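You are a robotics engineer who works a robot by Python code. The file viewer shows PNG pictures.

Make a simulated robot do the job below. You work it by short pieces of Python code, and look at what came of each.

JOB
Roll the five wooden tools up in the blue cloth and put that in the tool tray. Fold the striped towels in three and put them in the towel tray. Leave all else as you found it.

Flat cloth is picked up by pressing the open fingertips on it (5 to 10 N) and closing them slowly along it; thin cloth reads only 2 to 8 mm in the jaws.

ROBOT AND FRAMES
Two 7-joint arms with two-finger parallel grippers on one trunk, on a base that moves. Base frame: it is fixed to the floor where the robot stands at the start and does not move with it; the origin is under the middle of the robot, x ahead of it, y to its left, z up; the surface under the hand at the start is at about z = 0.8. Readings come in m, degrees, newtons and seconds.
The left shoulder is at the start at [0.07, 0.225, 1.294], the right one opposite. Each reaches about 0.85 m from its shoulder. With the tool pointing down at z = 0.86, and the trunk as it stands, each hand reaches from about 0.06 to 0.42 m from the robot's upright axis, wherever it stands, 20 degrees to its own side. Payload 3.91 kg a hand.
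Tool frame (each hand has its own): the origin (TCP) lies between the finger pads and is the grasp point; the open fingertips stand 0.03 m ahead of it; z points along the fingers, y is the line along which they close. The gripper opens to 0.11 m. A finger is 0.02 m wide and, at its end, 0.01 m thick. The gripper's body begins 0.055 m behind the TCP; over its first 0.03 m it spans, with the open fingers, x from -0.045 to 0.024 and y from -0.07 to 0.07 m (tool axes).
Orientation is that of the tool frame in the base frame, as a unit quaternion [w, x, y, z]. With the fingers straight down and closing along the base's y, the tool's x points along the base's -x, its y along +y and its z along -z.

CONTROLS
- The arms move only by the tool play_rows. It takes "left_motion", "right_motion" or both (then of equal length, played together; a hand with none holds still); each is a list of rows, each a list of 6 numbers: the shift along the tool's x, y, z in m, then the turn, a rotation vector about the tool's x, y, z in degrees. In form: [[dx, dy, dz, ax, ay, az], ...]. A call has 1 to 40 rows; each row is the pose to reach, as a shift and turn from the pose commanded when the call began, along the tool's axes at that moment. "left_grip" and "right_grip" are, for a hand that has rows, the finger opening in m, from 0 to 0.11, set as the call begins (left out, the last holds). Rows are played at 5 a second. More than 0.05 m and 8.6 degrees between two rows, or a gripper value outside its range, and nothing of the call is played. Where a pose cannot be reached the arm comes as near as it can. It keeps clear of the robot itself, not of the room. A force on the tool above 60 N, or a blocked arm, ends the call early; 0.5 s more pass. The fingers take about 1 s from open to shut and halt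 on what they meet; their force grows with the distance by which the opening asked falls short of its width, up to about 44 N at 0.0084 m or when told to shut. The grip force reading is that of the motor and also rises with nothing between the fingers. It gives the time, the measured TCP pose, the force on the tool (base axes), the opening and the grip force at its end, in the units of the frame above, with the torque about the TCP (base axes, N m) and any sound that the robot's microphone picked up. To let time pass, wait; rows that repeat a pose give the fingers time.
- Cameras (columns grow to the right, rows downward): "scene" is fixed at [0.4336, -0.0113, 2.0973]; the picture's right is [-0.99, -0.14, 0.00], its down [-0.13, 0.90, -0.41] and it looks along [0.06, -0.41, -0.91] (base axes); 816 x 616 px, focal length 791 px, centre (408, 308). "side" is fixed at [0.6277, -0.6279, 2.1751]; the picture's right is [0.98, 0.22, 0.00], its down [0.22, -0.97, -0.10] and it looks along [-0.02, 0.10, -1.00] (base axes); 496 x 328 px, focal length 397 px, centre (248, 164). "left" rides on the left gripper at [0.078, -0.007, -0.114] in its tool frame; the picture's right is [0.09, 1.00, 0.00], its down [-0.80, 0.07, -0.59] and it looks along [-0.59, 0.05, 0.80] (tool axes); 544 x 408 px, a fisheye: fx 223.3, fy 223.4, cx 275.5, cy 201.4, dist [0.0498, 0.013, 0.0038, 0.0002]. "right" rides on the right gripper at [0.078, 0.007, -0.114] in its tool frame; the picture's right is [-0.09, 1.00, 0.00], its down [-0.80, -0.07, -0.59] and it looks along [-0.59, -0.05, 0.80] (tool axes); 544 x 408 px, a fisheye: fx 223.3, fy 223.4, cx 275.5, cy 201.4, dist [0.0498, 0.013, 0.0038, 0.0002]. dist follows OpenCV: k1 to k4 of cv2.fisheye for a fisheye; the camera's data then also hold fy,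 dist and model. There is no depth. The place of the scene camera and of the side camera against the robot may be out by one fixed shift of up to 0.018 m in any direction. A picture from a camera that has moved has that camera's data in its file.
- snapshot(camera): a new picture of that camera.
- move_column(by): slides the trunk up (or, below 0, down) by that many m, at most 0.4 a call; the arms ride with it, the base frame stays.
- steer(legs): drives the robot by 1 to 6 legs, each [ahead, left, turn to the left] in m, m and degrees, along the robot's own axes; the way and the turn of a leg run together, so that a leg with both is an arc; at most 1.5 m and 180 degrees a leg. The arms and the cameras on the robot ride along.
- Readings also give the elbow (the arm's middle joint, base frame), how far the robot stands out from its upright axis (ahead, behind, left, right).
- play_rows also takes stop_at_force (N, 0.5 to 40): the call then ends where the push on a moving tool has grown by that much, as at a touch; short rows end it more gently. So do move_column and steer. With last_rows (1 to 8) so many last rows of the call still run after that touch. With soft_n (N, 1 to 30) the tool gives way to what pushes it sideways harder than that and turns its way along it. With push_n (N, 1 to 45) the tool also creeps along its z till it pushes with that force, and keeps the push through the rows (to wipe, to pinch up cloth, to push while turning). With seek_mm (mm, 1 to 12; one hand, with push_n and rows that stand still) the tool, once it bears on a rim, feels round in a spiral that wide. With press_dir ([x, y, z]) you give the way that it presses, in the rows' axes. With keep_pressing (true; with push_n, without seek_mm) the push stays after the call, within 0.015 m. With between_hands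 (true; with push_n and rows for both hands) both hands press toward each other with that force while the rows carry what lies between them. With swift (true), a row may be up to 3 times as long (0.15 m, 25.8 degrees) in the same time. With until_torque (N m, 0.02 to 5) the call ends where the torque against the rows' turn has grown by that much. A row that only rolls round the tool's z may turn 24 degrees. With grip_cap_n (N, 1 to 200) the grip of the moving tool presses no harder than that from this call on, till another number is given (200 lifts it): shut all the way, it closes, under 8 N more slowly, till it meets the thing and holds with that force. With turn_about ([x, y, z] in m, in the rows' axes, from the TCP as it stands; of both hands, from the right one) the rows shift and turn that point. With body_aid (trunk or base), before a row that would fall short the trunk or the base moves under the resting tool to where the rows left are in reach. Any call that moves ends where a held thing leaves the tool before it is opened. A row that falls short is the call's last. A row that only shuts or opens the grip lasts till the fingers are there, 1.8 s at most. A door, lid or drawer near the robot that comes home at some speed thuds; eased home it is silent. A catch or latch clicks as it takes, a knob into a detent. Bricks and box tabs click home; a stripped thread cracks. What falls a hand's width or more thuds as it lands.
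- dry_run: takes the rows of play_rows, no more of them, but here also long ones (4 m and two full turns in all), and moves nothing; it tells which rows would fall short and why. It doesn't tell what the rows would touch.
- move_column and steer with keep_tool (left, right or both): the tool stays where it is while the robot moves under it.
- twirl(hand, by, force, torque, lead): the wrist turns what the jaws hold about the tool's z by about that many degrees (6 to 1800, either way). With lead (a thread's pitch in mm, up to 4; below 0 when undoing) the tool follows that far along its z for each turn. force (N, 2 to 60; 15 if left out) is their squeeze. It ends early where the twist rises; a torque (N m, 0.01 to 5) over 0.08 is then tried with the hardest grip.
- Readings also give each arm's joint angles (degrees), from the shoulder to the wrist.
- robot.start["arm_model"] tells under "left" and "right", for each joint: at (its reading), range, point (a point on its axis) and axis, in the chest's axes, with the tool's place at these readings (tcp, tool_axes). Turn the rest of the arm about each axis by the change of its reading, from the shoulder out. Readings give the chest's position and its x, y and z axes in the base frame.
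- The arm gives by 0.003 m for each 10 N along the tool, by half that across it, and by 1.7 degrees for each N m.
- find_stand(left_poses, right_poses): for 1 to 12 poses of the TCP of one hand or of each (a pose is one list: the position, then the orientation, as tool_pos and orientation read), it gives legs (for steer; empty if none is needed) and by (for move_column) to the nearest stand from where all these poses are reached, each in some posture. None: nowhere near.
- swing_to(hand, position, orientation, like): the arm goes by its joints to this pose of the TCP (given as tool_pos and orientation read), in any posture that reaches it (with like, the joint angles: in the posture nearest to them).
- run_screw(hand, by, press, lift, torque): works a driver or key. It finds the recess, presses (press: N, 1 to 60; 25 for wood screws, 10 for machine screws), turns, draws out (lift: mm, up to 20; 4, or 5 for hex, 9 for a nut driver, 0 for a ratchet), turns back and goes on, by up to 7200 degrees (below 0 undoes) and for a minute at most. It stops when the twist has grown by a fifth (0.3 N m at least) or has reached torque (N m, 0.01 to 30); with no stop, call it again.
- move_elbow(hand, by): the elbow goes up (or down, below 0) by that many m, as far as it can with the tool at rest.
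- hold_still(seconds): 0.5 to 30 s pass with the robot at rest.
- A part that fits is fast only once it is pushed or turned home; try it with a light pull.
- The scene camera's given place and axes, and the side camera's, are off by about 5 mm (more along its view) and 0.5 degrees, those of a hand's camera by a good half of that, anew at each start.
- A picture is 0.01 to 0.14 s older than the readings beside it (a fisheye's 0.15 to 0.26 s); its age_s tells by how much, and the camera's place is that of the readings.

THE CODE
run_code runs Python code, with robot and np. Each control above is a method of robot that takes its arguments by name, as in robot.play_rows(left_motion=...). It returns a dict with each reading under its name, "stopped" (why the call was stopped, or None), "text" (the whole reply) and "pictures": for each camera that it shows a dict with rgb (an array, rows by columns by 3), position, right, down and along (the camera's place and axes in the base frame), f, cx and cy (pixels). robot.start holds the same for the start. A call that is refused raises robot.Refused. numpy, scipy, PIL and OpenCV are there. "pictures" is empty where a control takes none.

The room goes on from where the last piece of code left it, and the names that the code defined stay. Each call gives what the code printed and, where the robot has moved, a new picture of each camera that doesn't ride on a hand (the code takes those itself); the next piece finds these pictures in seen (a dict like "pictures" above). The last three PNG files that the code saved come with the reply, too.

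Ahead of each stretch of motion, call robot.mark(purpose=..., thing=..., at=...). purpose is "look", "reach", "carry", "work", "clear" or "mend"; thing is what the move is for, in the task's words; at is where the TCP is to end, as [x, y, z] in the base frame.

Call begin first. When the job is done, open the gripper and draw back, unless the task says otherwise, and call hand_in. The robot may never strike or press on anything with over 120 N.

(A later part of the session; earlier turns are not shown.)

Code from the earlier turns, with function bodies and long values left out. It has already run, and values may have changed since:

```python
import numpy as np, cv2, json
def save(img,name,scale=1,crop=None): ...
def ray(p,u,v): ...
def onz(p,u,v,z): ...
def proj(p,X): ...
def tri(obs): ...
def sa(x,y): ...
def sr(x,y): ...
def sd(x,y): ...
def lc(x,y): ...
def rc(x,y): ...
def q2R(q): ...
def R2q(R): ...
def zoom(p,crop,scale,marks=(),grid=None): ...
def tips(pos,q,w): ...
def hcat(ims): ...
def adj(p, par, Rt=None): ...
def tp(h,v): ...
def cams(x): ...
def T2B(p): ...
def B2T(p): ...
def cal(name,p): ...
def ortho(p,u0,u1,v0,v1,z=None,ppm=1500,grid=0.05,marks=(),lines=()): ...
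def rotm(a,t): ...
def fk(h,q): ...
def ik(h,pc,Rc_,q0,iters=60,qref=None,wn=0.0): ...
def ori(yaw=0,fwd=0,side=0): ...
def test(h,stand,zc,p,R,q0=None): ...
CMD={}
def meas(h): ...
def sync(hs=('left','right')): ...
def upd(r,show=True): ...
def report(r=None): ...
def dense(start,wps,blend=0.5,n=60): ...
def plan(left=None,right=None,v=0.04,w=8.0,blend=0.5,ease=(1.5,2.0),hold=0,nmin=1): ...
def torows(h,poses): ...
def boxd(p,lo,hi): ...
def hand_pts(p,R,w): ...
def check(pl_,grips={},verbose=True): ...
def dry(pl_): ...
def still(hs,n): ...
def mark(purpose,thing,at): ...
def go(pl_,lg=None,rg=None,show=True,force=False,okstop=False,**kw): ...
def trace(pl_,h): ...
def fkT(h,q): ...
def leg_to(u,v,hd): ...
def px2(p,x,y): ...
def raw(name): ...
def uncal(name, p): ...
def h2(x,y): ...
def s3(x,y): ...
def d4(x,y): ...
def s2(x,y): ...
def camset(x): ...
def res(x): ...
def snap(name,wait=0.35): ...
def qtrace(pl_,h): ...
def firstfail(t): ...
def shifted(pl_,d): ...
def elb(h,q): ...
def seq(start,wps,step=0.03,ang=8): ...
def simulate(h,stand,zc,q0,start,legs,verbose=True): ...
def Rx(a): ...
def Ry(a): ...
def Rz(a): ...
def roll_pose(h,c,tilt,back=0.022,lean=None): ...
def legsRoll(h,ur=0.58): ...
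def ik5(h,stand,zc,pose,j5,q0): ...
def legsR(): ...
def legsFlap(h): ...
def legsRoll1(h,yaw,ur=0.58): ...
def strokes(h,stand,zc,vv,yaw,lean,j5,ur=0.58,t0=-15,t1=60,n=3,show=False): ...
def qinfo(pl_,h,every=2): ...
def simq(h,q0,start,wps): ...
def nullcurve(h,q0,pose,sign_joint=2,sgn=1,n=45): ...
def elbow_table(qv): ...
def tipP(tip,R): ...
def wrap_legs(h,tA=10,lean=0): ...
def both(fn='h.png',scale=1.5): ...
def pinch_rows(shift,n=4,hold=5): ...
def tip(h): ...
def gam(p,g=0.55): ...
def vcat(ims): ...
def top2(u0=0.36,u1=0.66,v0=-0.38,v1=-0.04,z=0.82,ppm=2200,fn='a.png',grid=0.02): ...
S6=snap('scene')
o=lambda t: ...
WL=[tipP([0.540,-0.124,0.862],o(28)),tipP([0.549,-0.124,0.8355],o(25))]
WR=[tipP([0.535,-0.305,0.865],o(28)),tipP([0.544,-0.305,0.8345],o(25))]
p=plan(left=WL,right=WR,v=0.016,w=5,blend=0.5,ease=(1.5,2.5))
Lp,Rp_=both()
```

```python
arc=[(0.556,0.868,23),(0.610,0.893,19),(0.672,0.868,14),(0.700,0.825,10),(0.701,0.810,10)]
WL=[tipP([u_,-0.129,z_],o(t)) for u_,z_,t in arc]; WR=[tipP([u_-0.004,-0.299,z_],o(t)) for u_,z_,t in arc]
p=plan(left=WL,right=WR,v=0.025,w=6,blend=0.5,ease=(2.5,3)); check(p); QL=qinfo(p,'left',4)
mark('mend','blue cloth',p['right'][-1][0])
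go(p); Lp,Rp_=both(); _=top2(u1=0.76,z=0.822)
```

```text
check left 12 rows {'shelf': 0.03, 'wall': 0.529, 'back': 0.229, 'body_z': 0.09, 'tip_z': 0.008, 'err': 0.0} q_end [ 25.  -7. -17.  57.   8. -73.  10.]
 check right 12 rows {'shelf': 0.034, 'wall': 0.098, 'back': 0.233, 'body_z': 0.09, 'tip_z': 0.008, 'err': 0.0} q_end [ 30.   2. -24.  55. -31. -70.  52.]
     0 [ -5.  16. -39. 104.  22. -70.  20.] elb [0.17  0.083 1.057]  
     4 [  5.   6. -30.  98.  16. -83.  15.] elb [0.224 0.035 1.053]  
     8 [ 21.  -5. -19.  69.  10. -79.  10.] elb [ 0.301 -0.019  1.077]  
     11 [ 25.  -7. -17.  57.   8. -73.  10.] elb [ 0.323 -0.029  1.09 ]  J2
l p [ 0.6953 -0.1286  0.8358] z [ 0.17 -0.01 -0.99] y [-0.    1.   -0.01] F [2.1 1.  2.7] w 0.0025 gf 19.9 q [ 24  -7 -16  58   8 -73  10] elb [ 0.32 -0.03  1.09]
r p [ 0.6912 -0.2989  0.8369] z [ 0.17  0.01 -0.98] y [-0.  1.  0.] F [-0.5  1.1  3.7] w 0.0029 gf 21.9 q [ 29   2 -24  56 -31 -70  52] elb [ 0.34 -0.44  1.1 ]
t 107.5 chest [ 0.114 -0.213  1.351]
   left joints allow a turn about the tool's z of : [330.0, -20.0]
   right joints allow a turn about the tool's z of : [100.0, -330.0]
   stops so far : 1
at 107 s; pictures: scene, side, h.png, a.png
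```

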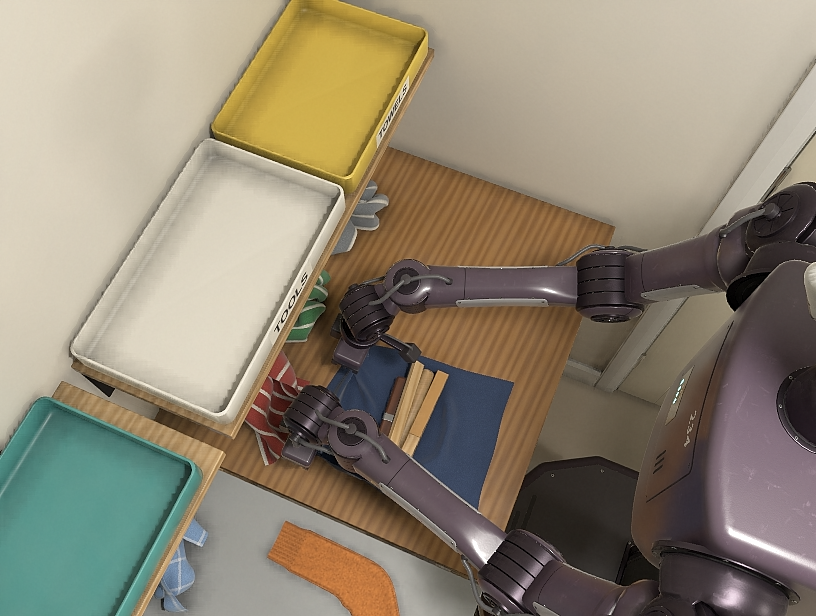

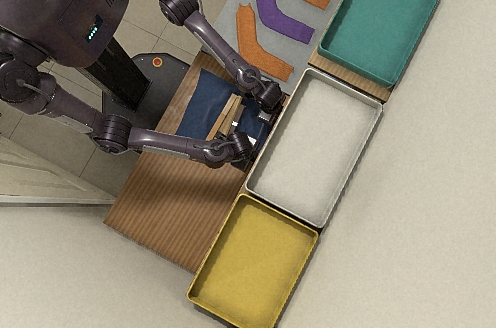

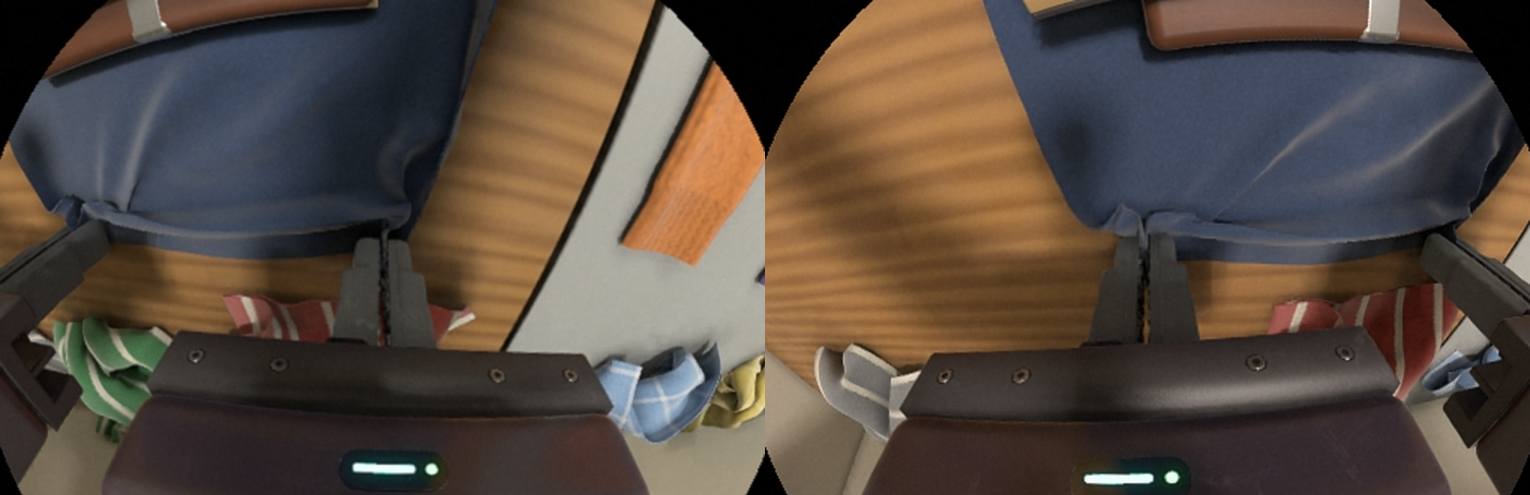

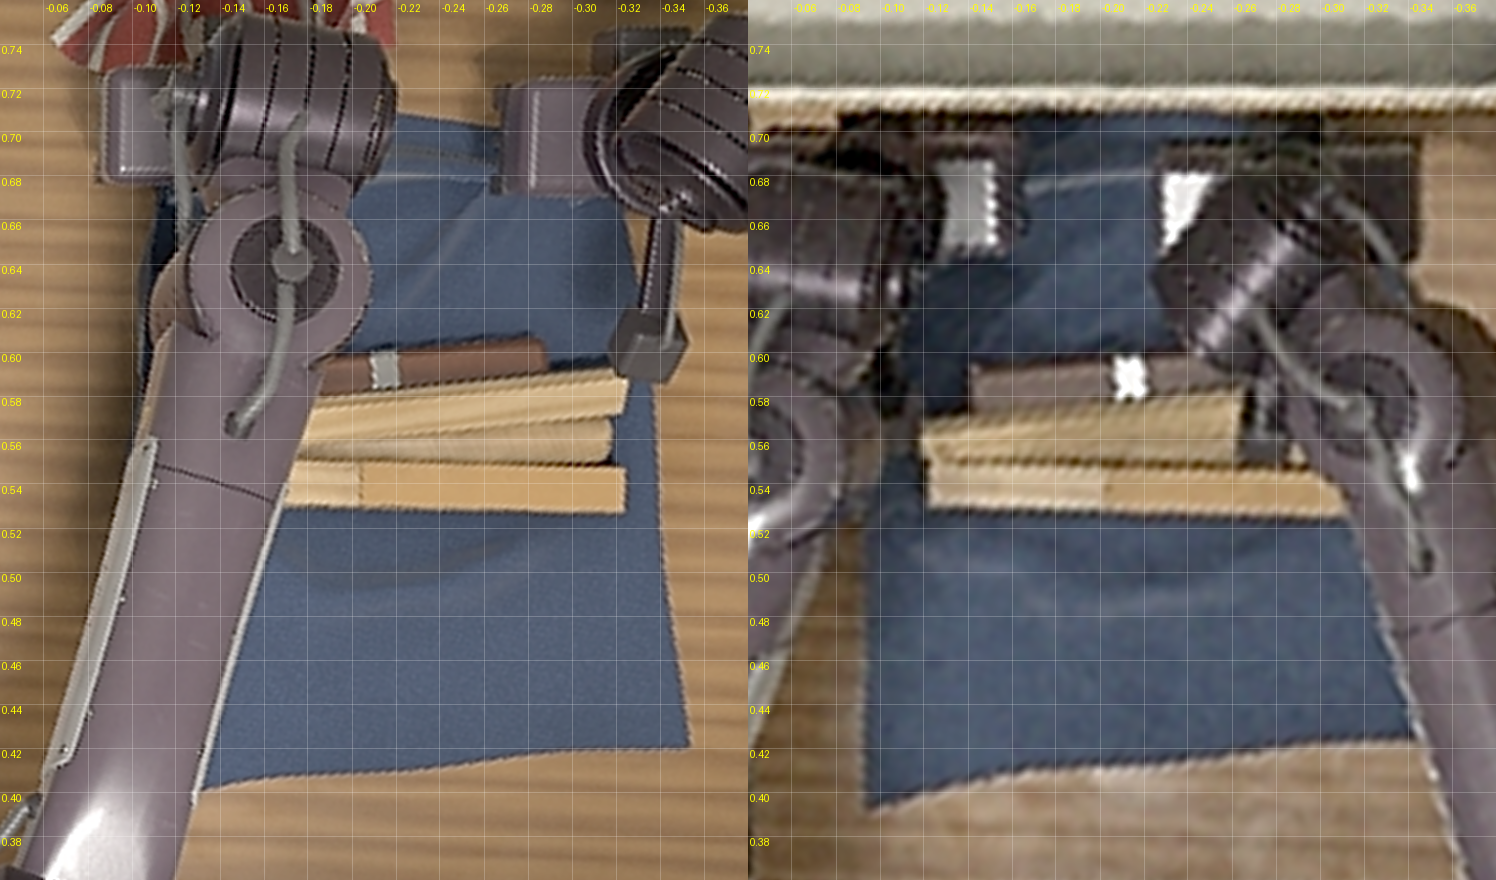

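```python
pL,RL_=CMD['left']; pR,RR_=CMD['right']
pl_={'left':[(pL+[0,0.003,0.0],RL_),(pL+[0,0.008,0.002],RL_),(pL+[0,0.010,0.006],RL_)],'right':[(pR+[0,-0.003,0.0],RR_),(pR+[0,-0.008,0.002],RR_),(pR+[0,-0.010,0.006],RR_)]}
keep=dict(CMD); CMD['left']=pl_['left'][-1]; CMD['right']=pl_['right'][-1]
p2=plan(left=[(pL+[-0.015,0.012,0.045],ori(0,16)),(np.array([0.62,0.05,0.90]),ori(-10,20))],right=[(pR+[-0.015,-0.012,0.045],ori(5,16)),(np.array([0.575,-0.24,0.905]),ori(90,0,12))],v=0.035,w=8.4,blend=0.4,ease=(1.5,2))
CMD.update(keep); p={h:pl_[h]+p2[h] for h in pl_}; check(p); print(dry(p)); QL=qinfo(p,'left',4); QR=qinfo(p,'right',3)
mark('mend','wooden tools',p['right'][-1][0])
go(p,lg=0.04,rg=0.04); Lp,Rp_=both(); _=top2(u1=0.76,z=0.822)
```

```text
check left 16 rows {'shelf': 0.033, 'wall': 0.532, 'back': 0.229, 'body_z': 0.09, 'tip_z': 0.008, 'err': 0.0} q_end [ -0.  -1.   8.  98.  -9. -78.  -9.]
 check right 16 rows {'shelf': 0.036, 'wall': 0.208, 'back': 0.233, 'body_z': 0.09, 'tip_z': 0.008, 'err': 0.0} q_end [ 16. -19.   8.  76. -84. -98.  -8.]
every row is in reach
     0 [ 25.  -7. -17.  58.   8. -74.  11.] elb [ 0.322 -0.027  1.089]  
     4 [ 17.  -2. -19.  75.   9. -77.  10.] elb [ 0.285 -0.004  1.069]  
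     8 [  8.   1. -11.  88.   4. -78.   3.] elb [0.243 0.018 1.056]  
     12 [  2.   1.   0.  95.  -4. -78.  -4.] elb [0.211 0.02  1.051]  
     15 [ -0.  -1.   8.  98.  -9. -78.  -9.] elb [0.198 0.014 1.05 ]  
     0 [ 30.   2. -24.  56. -31. -70.  52.] elb [ 0.344 -0.44   1.099]  
     3 [ 26.   5. -23.  65. -34. -73.  52.] elb [ 0.328 -0.452  1.091]  
     6 [ 21.   6. -20.  77. -50. -74.  44.] elb [ 0.303 -0.46   1.078]  
     9 [ 21.   3. -16.  77. -68. -74.  34.] elb [ 0.303 -0.447  1.077]  
     12 [ 20.  -5.  -7.  74. -84. -81.  19.] elb [ 0.302 -0.409  1.078]  
     15 [ 16. -19.   8.  76. -84. -98.  -8.] elb [ 0.279 -0.343  1.083] CAM J2
l p [0.6192 0.051  0.8951] z [ 0.34 -0.01 -0.94] y [0.16 0.99 0.05] F [-0.2  0.7 -2.2] w 0.0396 gf 0.1 q [ -1  -2   9  98 -10 -77  -9] elb [0.19 0.01 1.05]
r p [ 0.5742 -0.24    0.9011] z [-0.01  0.21 -0.98] y [-1.   -0.    0.01] F [ 2.3 -0.9  0.9] w 0.0398 gf 0.1 q [ 61  23 -85  80 -68 -17  50] elb [ 0.43 -0.54  1.22]
t 112.6 chest [ 0.114 -0.212  1.351]
   left joints allow a turn about the tool's z of : [270.0, -80.0]
   right joints allow a turn about the tool's z of : [130.0, -260.0]
   stops so far : 1
at 113 s; pictures: scene, side, h.png, a.png
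```

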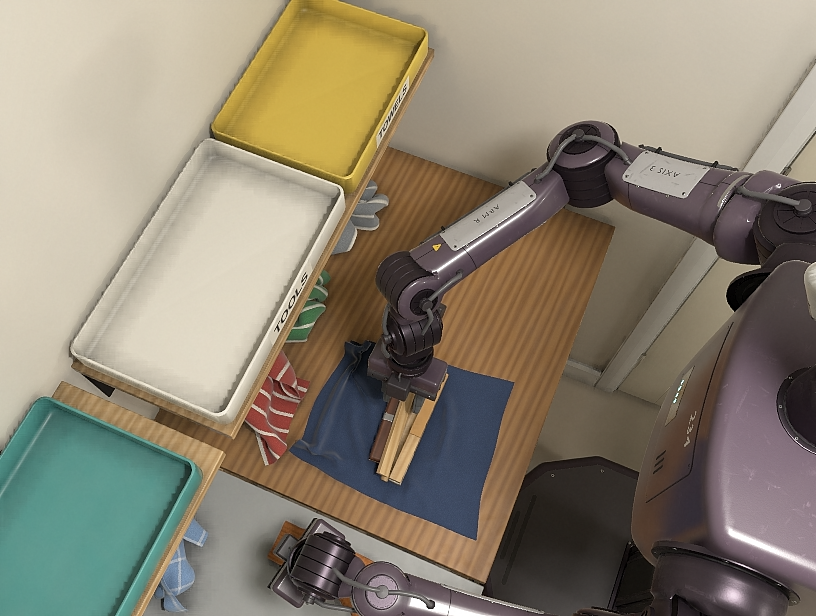

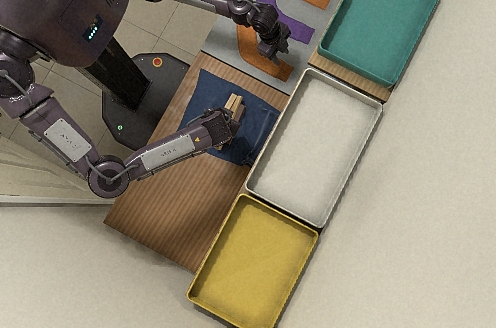

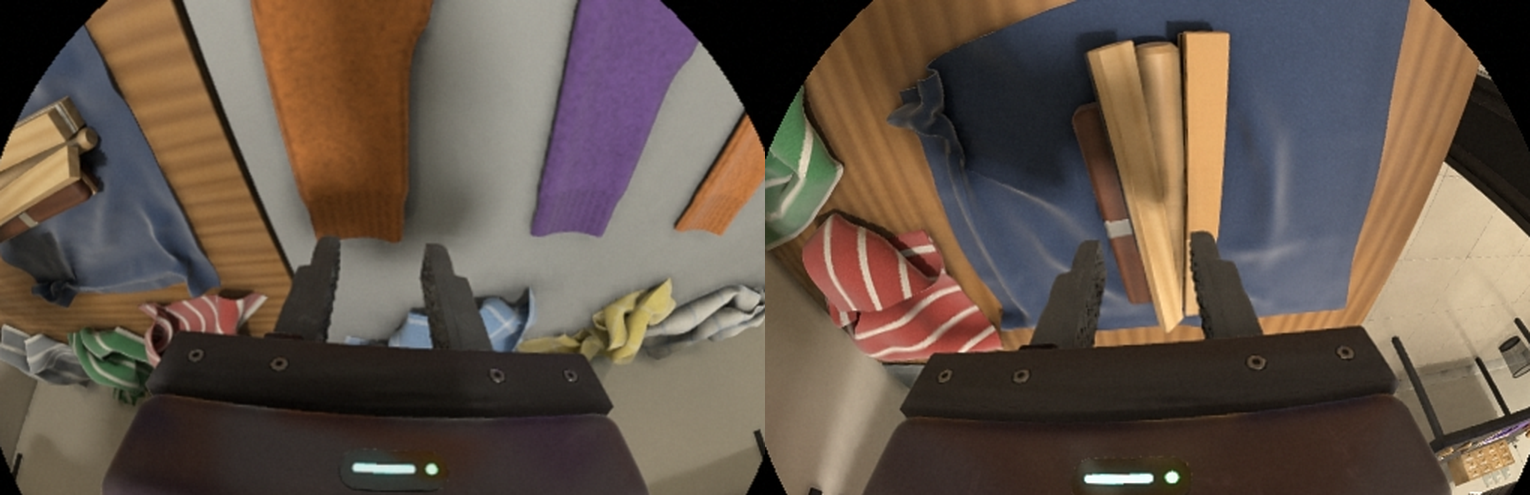

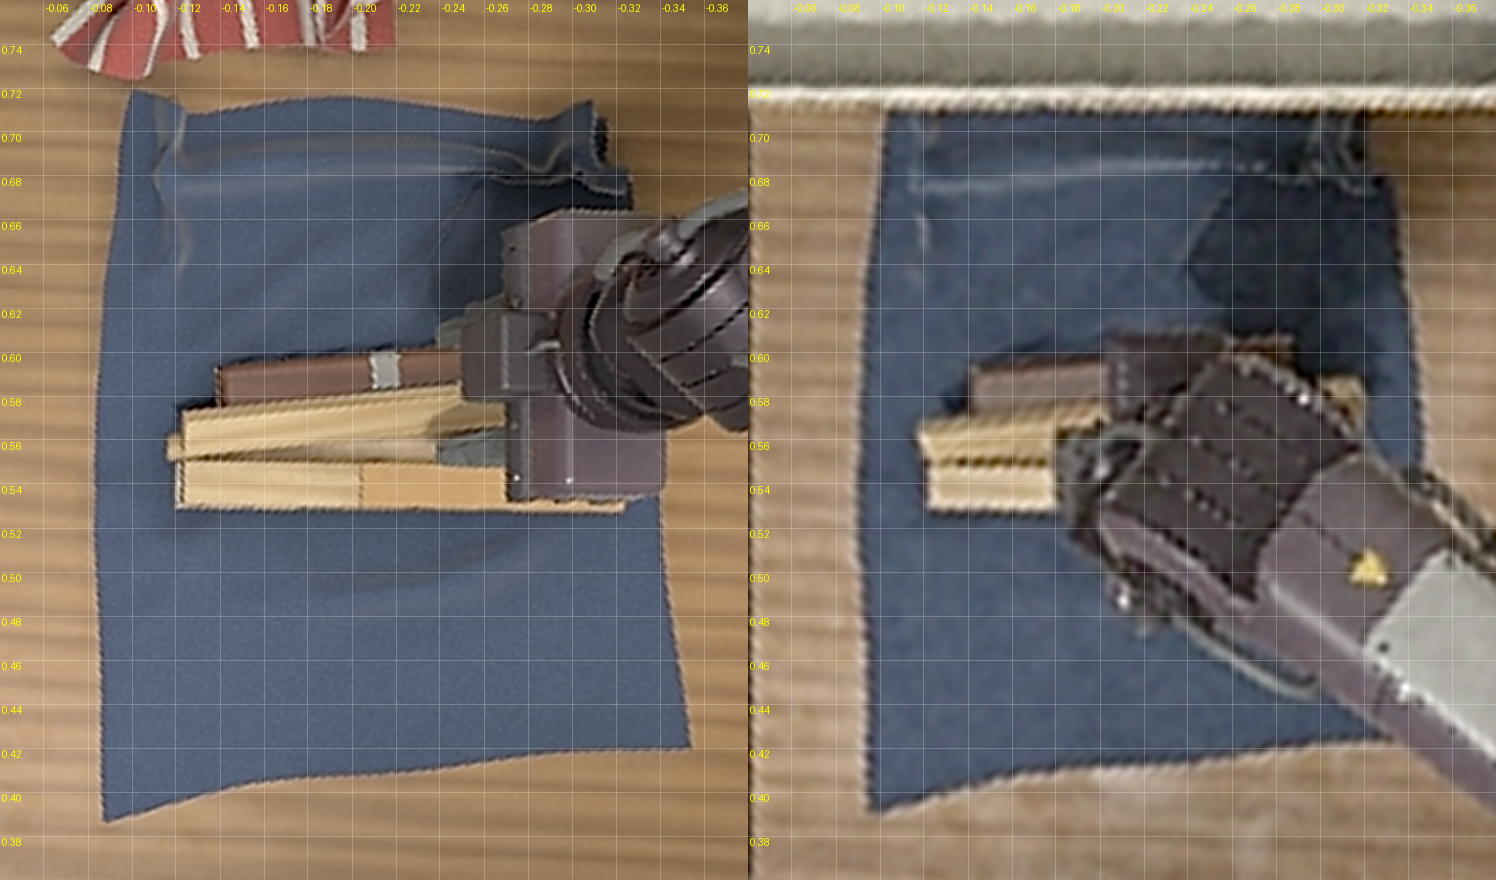

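```python
S6=snap('scene'); D6=snap('side')
hcat([zoom(gam(Rp_,0.7),(210,10,350,230),5,grid=10),zoom(gam(S6,0.8),(360,395,440,500),8,grid=10)]).save('h.png')
zoom(gam(Lp,0.7),(10,50,110,170),8,grid=10).save('a.png')
```

```text
at 113 s; pictures: h.png, a.png
```

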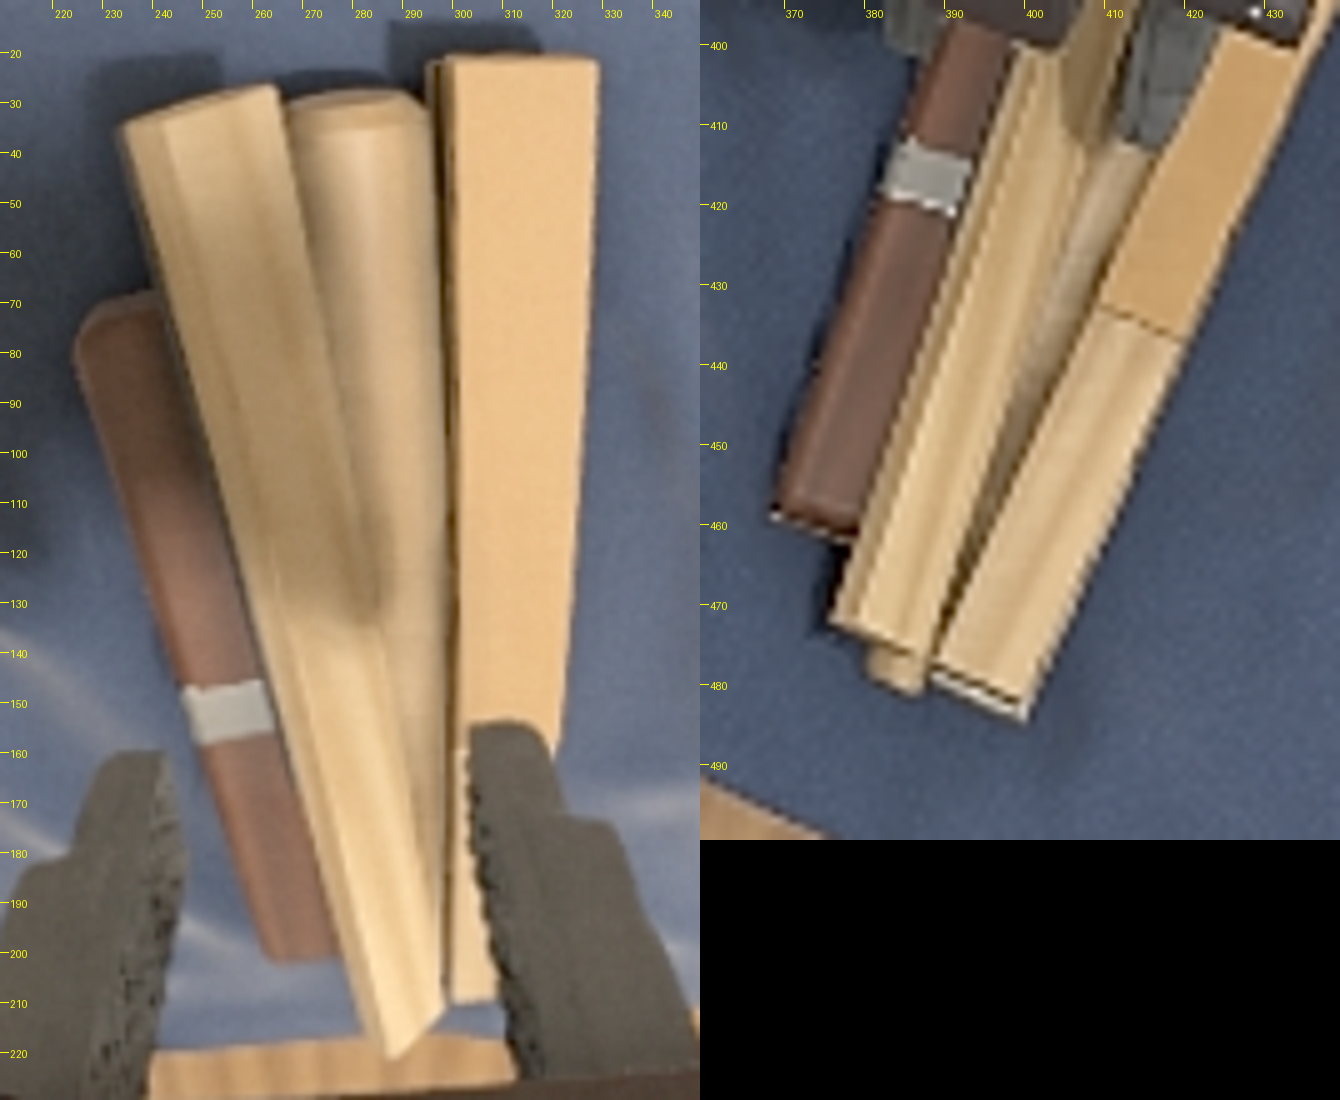

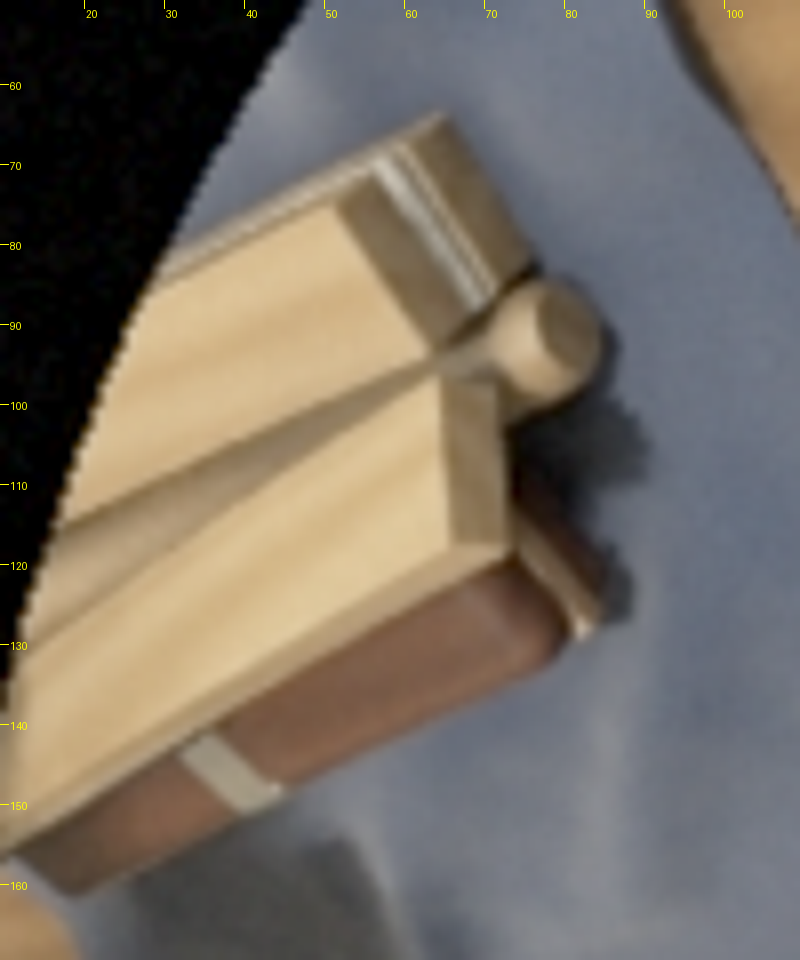

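```python
for n,o_ in dict(bLnear=[(Lp,64.5,96.5),(Rp_,298.5,211),(S6,388,476)],bLfar=[(Lp,65.5,117.5),(Rp_,287.5,221),(S6,378,472.5)],bLfarlow=[(Lp,73,117.5),(S6,375.7,472)],sLfar=[(Lp,63,94),(Rp_,299.5,210),(S6,388.5,477)],sLnear=[(Lp,51,75),(S6,400,481.5)],mtip=[(Lp,80.5,92.5),(S6,384,479.5)],band=[(Lp,36,146),(Rp_,255,151.5),(S6,388,416.5)]).items():
    X,e=tri(o_); print(n,B2T(X).round(4),e)
for n,uv,z in[('bRnear',(265,27),0.829),('bRfar',(242,33),0.839),('bRfarlow',(233.5,35),0.831),('sRnear',(329,22),0.8245),('sRfar',(300,21),0.8245),('mR',(280,30),0.82),('cRfar',(224.5,78),0.822),('cLfar',(262,201),0.825)]:
    print(n,B2T(onz(Rp_,*uv,z)).round(4))
```

```text
bLnear [ 0.5517 -0.123   0.8246] [array([-1.5,  0.7]), array([-0.5, -0.7]), array([-0.2,  1. ])]
bLfar [ 0.566  -0.1209  0.8377] [array([0.3, 1. ]), array([-0.6, -0.1]), array([0.9, 0.5])]
bLfarlow [ 0.5716 -0.122   0.8298] [array([0.5, 0.5]), array([0.4, 0.1])]
sLfar [ 0.55   -0.1229  0.8236] [array([-0.3,  0.9]), array([-0.2, -0.4]), array([0.2, 0.6])]
sLnear [ 0.531  -0.1249  0.8199] [array([0.2, 0.2]), array([0.1, 0.1])]
mtip [ 0.5584 -0.1197  0.8074] [array([-0.6, -0.8]), array([-0.5, -0.1])]
band [ 0.5903 -0.2146  0.8254] [array([0.8, 1.1]), array([ 0.4, -0.4]), array([0.6, 0.3])]
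bRnear [ 0.5708 -0.3187  0.829 ]
bRfar [ 0.5851 -0.3175  0.839 ]
bRfarlow [ 0.5917 -0.3161  0.831 ]
sRnear [ 0.5276 -0.3199  0.8245]
sRfar [ 0.5473 -0.3208  0.8245]
mR [ 0.5609 -0.3149  0.82  ]
cRfar [ 0.6051 -0.2842  0.822 ]
cLfar [ 0.5927 -0.145   0.825 ]
at 113 s; pictures: none, as the robot has not moved
```

```python
Rg=Rz(5.6)@Ry(-5)@ori(90); ctr=np.array([0.5725,-0.230,0.8285])   # centre of the tip plane
p=plan(right=[tipP(ctr+[-0.002,0,0.018],Rg),tipP(ctr,Rg)],v=0.018,w=5,blend=0.5,ease=(1.5,3)); check(p,{'right':0.03}); print(dry(p)); Q=qinfo(p,'right',2)
mark('mend','wooden tool (black stick)',p['right'][-1][0])
go(p,rg=0.029)
R5=snap('right'); zoom(gam(R5,0.7),(190,60,370,230),5,grid=10).save('h.png')
```

```text
check right 6 rows {'shelf': 0.085, 'wall': 0.141, 'back': 0.314, 'body_z': 0.107, 'tip_z': 0.026, 'err': 0.0} q_end [ 61.  14. -93.  73. -68. -27.  49.]
every row is in reach
     0 [ 62.  22. -86.  80. -69. -18.  50.] elb [ 0.432 -0.529  1.219]  
     2 [ 62.  17. -91.  77. -70. -25.  51.] elb [ 0.439 -0.502  1.216]  
     4 [ 62.  14. -93.  73. -68. -27.  49.] elb [ 0.439 -0.487  1.21 ]  
     5 [ 61.  14. -93.  73. -68. -27.  49.] elb [ 0.439 -0.486  1.209]  
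l p [0.6189 0.0512 0.8949] z [ 0.34 -0.01 -0.94] y [0.16 0.99 0.05] F [-0.2  0.8 -2.6] w 0.0396 gf 0.0 q [ -1  -2   9  98 -10 -77  -9] elb [0.19 0.01 1.05]
r p [ 0.5686 -0.2301  0.8551] z [ 0.08  0.01 -1.  ] y [-0.99 -0.1  -0.08] F [0.6 1.2 1.9] w 0.0288 gf 0.1 q [ 61  13 -93  73 -68 -28  49] elb [ 0.44 -0.49  1.21]
t 114.3 chest [ 0.113 -0.212  1.351]
   right joints allow a turn about the tool's z of : [270.0, -250.0]
   stops so far : 1
at 115 s; pictures: scene, side, h.png
```

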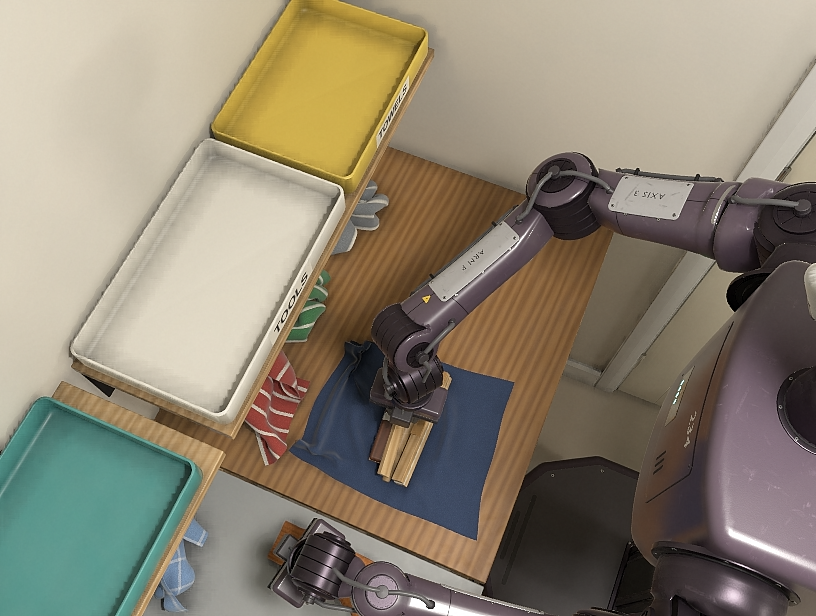

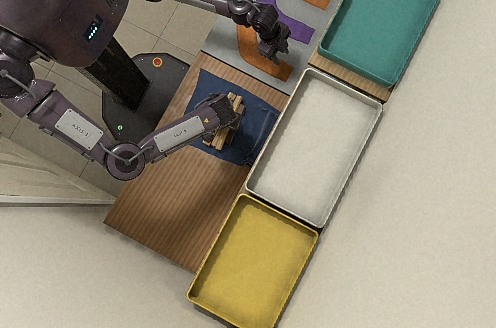

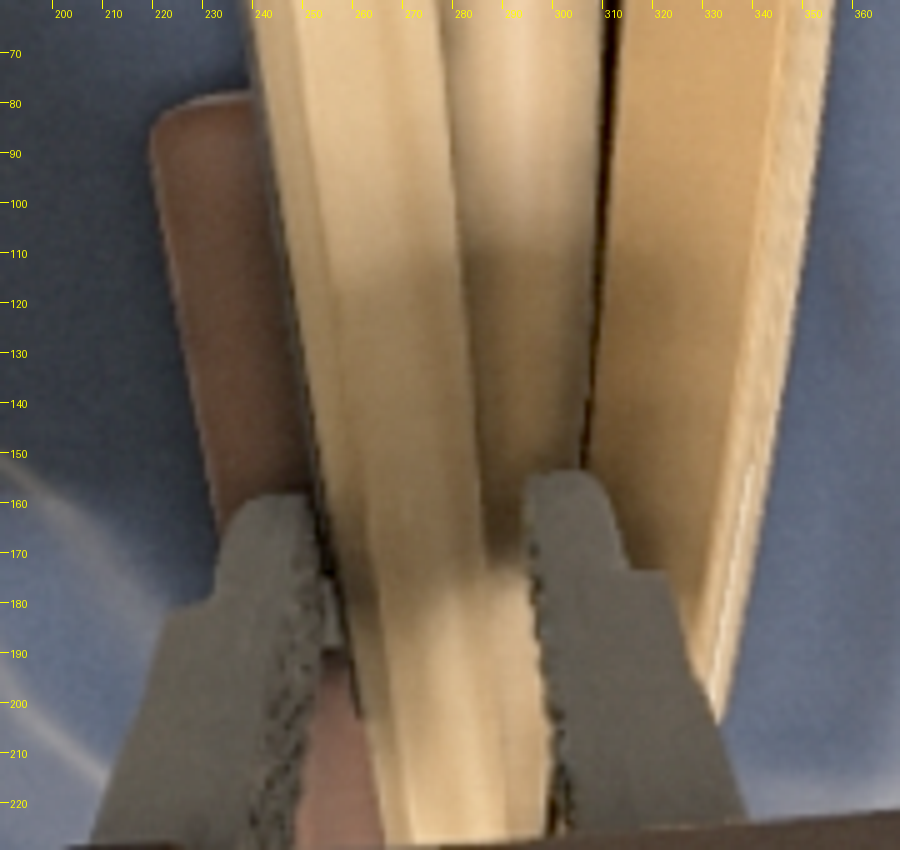

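```python
sync()
go(still(['right'],1),rg=0.0,grip_cap_n=20)
R5=snap('right'); zoom(gam(R5,0.7),(190,10,370,230),5,grid=10).save('h.png')
zoom(gam(snap('left'),0.7),(10,50,110,170),8,grid=10).save('a.png')
```

```text
l p [0.6191 0.0512 0.8949] z [ 0.34 -0.01 -0.94] y [0.16 0.99 0.05] F [ 0.   0.7 -2.7] w 0.0396 gf 0.2 q [ -1  -2   9  98 -10 -77  -9] elb [0.19 0.01 1.05]
r p [ 0.5681 -0.2308  0.8551] z [ 0.08  0.01 -1.  ] y [-0.99 -0.1  -0.08] F [ 0.9 -0.1 -0.2] w 0.0 gf 33.9 q [ 61  14 -93  73 -68 -27  49] elb [ 0.44 -0.49  1.21]
t 117.6 chest [ 0.114 -0.212  1.351]
   left_mean force : [0.02, 0.77, -2.57]
   right_mean force : [1.42, 0.04, 0.48]
   right joints allow a turn about the tool's z of : [270.0, -250.0]
   stops so far : 1
at 118 s; pictures: scene, side, h.png, a.png
```

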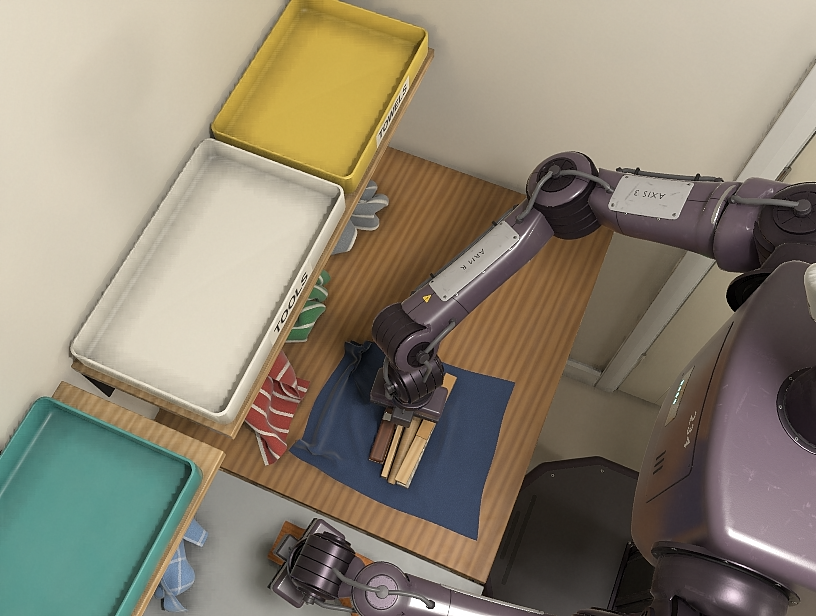

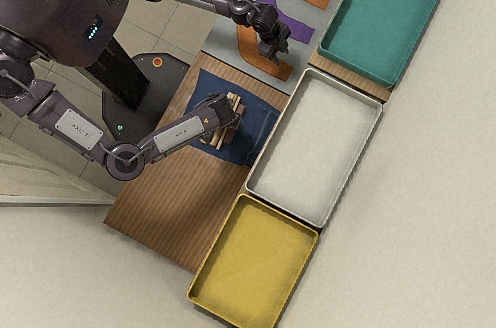

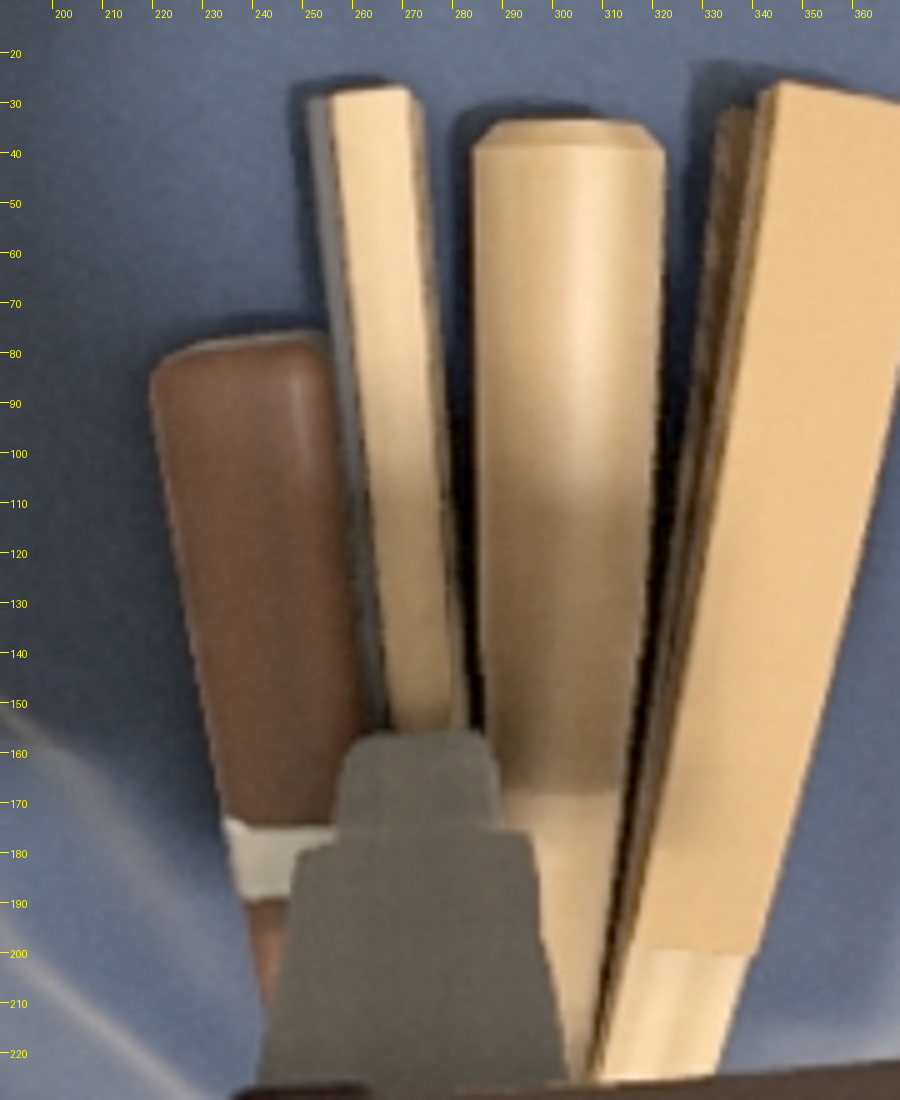

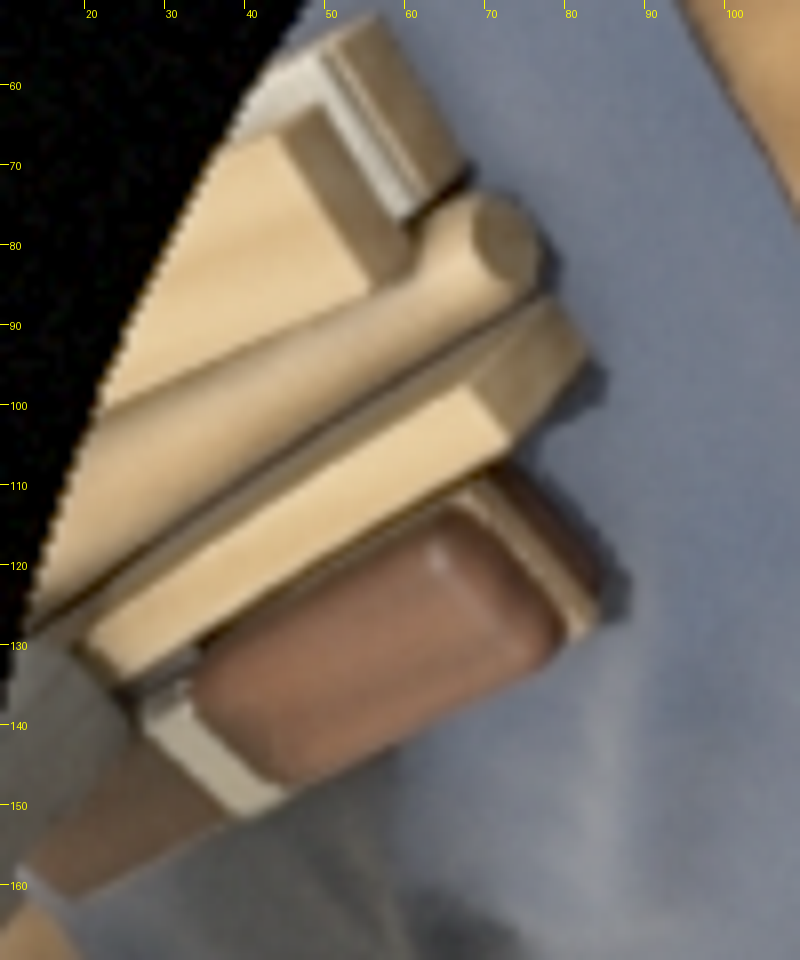

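```python
import time, datetime
top2(u1=0.76,z=0.822)
both('b.png')
print({h:(np.round(CMD[h][0],4)) for h in CMD})
```

```text
{'left': array([0.6189, 0.0512, 0.8949]), 'right': array([ 0.5686, -0.2301,  0.8551])}
at 118 s; pictures: a.png, b.png
```

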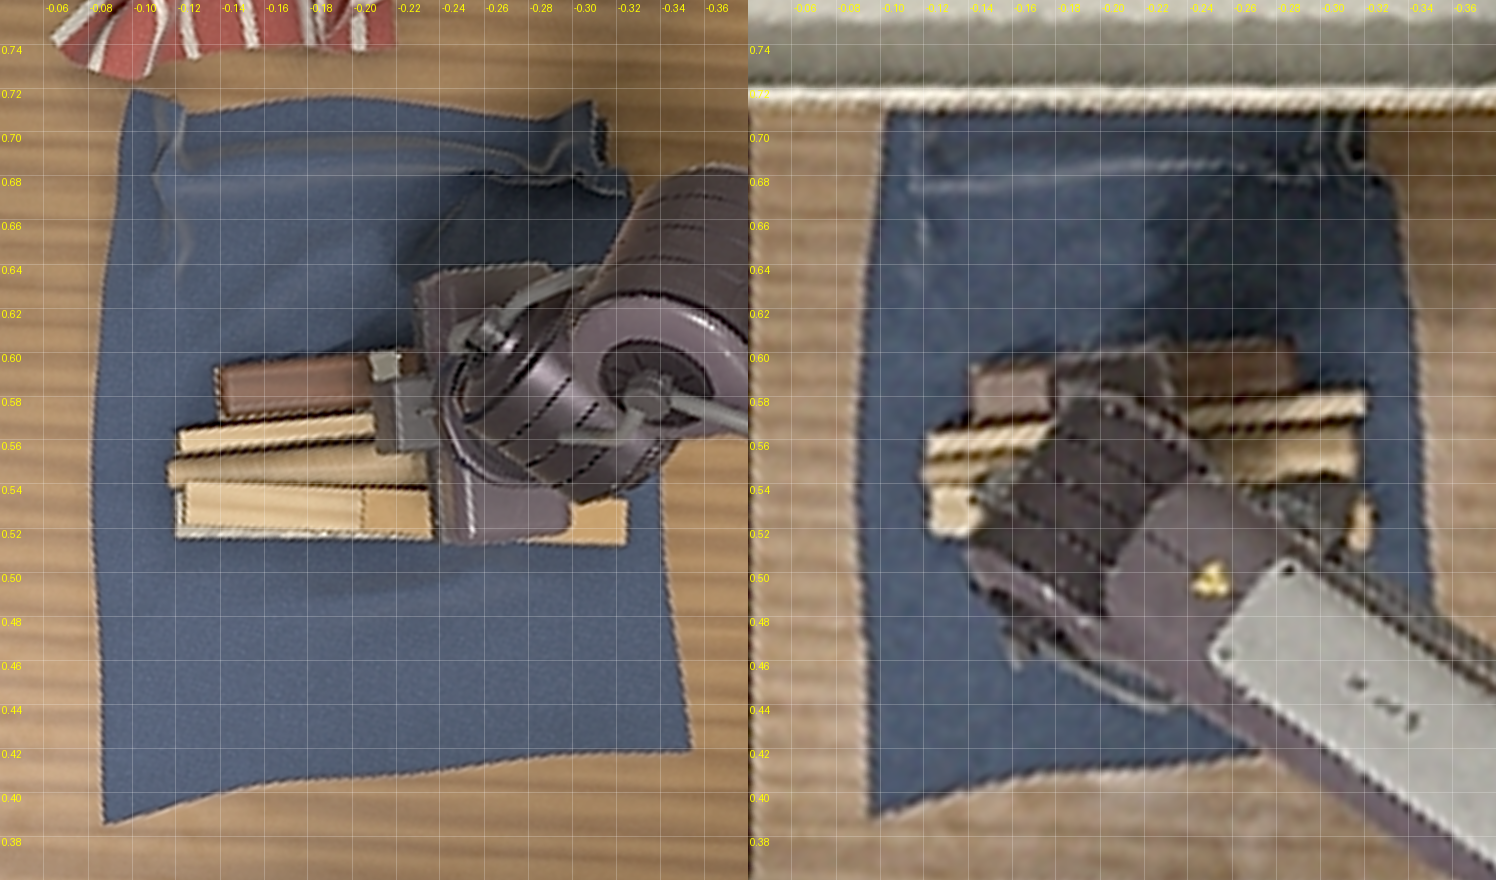

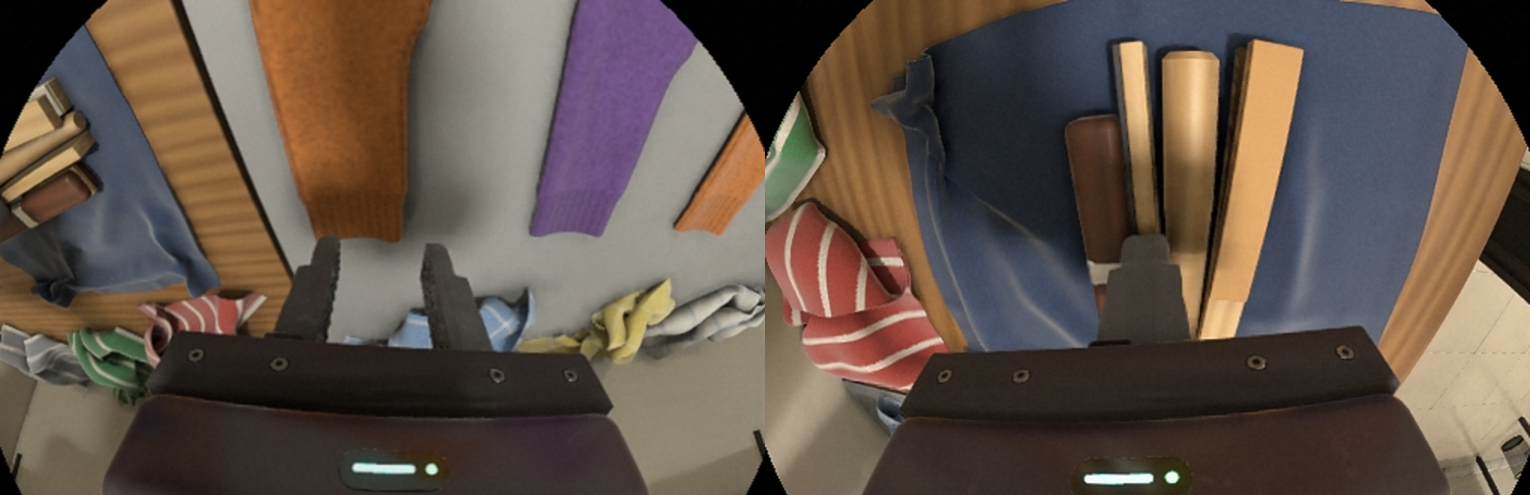

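```python
pr=snap('right'); ps=snap('scene')
a=ortho(gam(pr,0.8),0.49,0.63,-0.35,-0.10,z=0.823,ppm=5000,grid=0.01)
b=ortho(gam(ps,0.8),0.49,0.63,-0.35,-0.10,z=0.823,ppm=5000,grid=0.01)
a.save('a.png'); b.save('b.png')
```

```text
at 118 s; pictures: a.png, b.png
```

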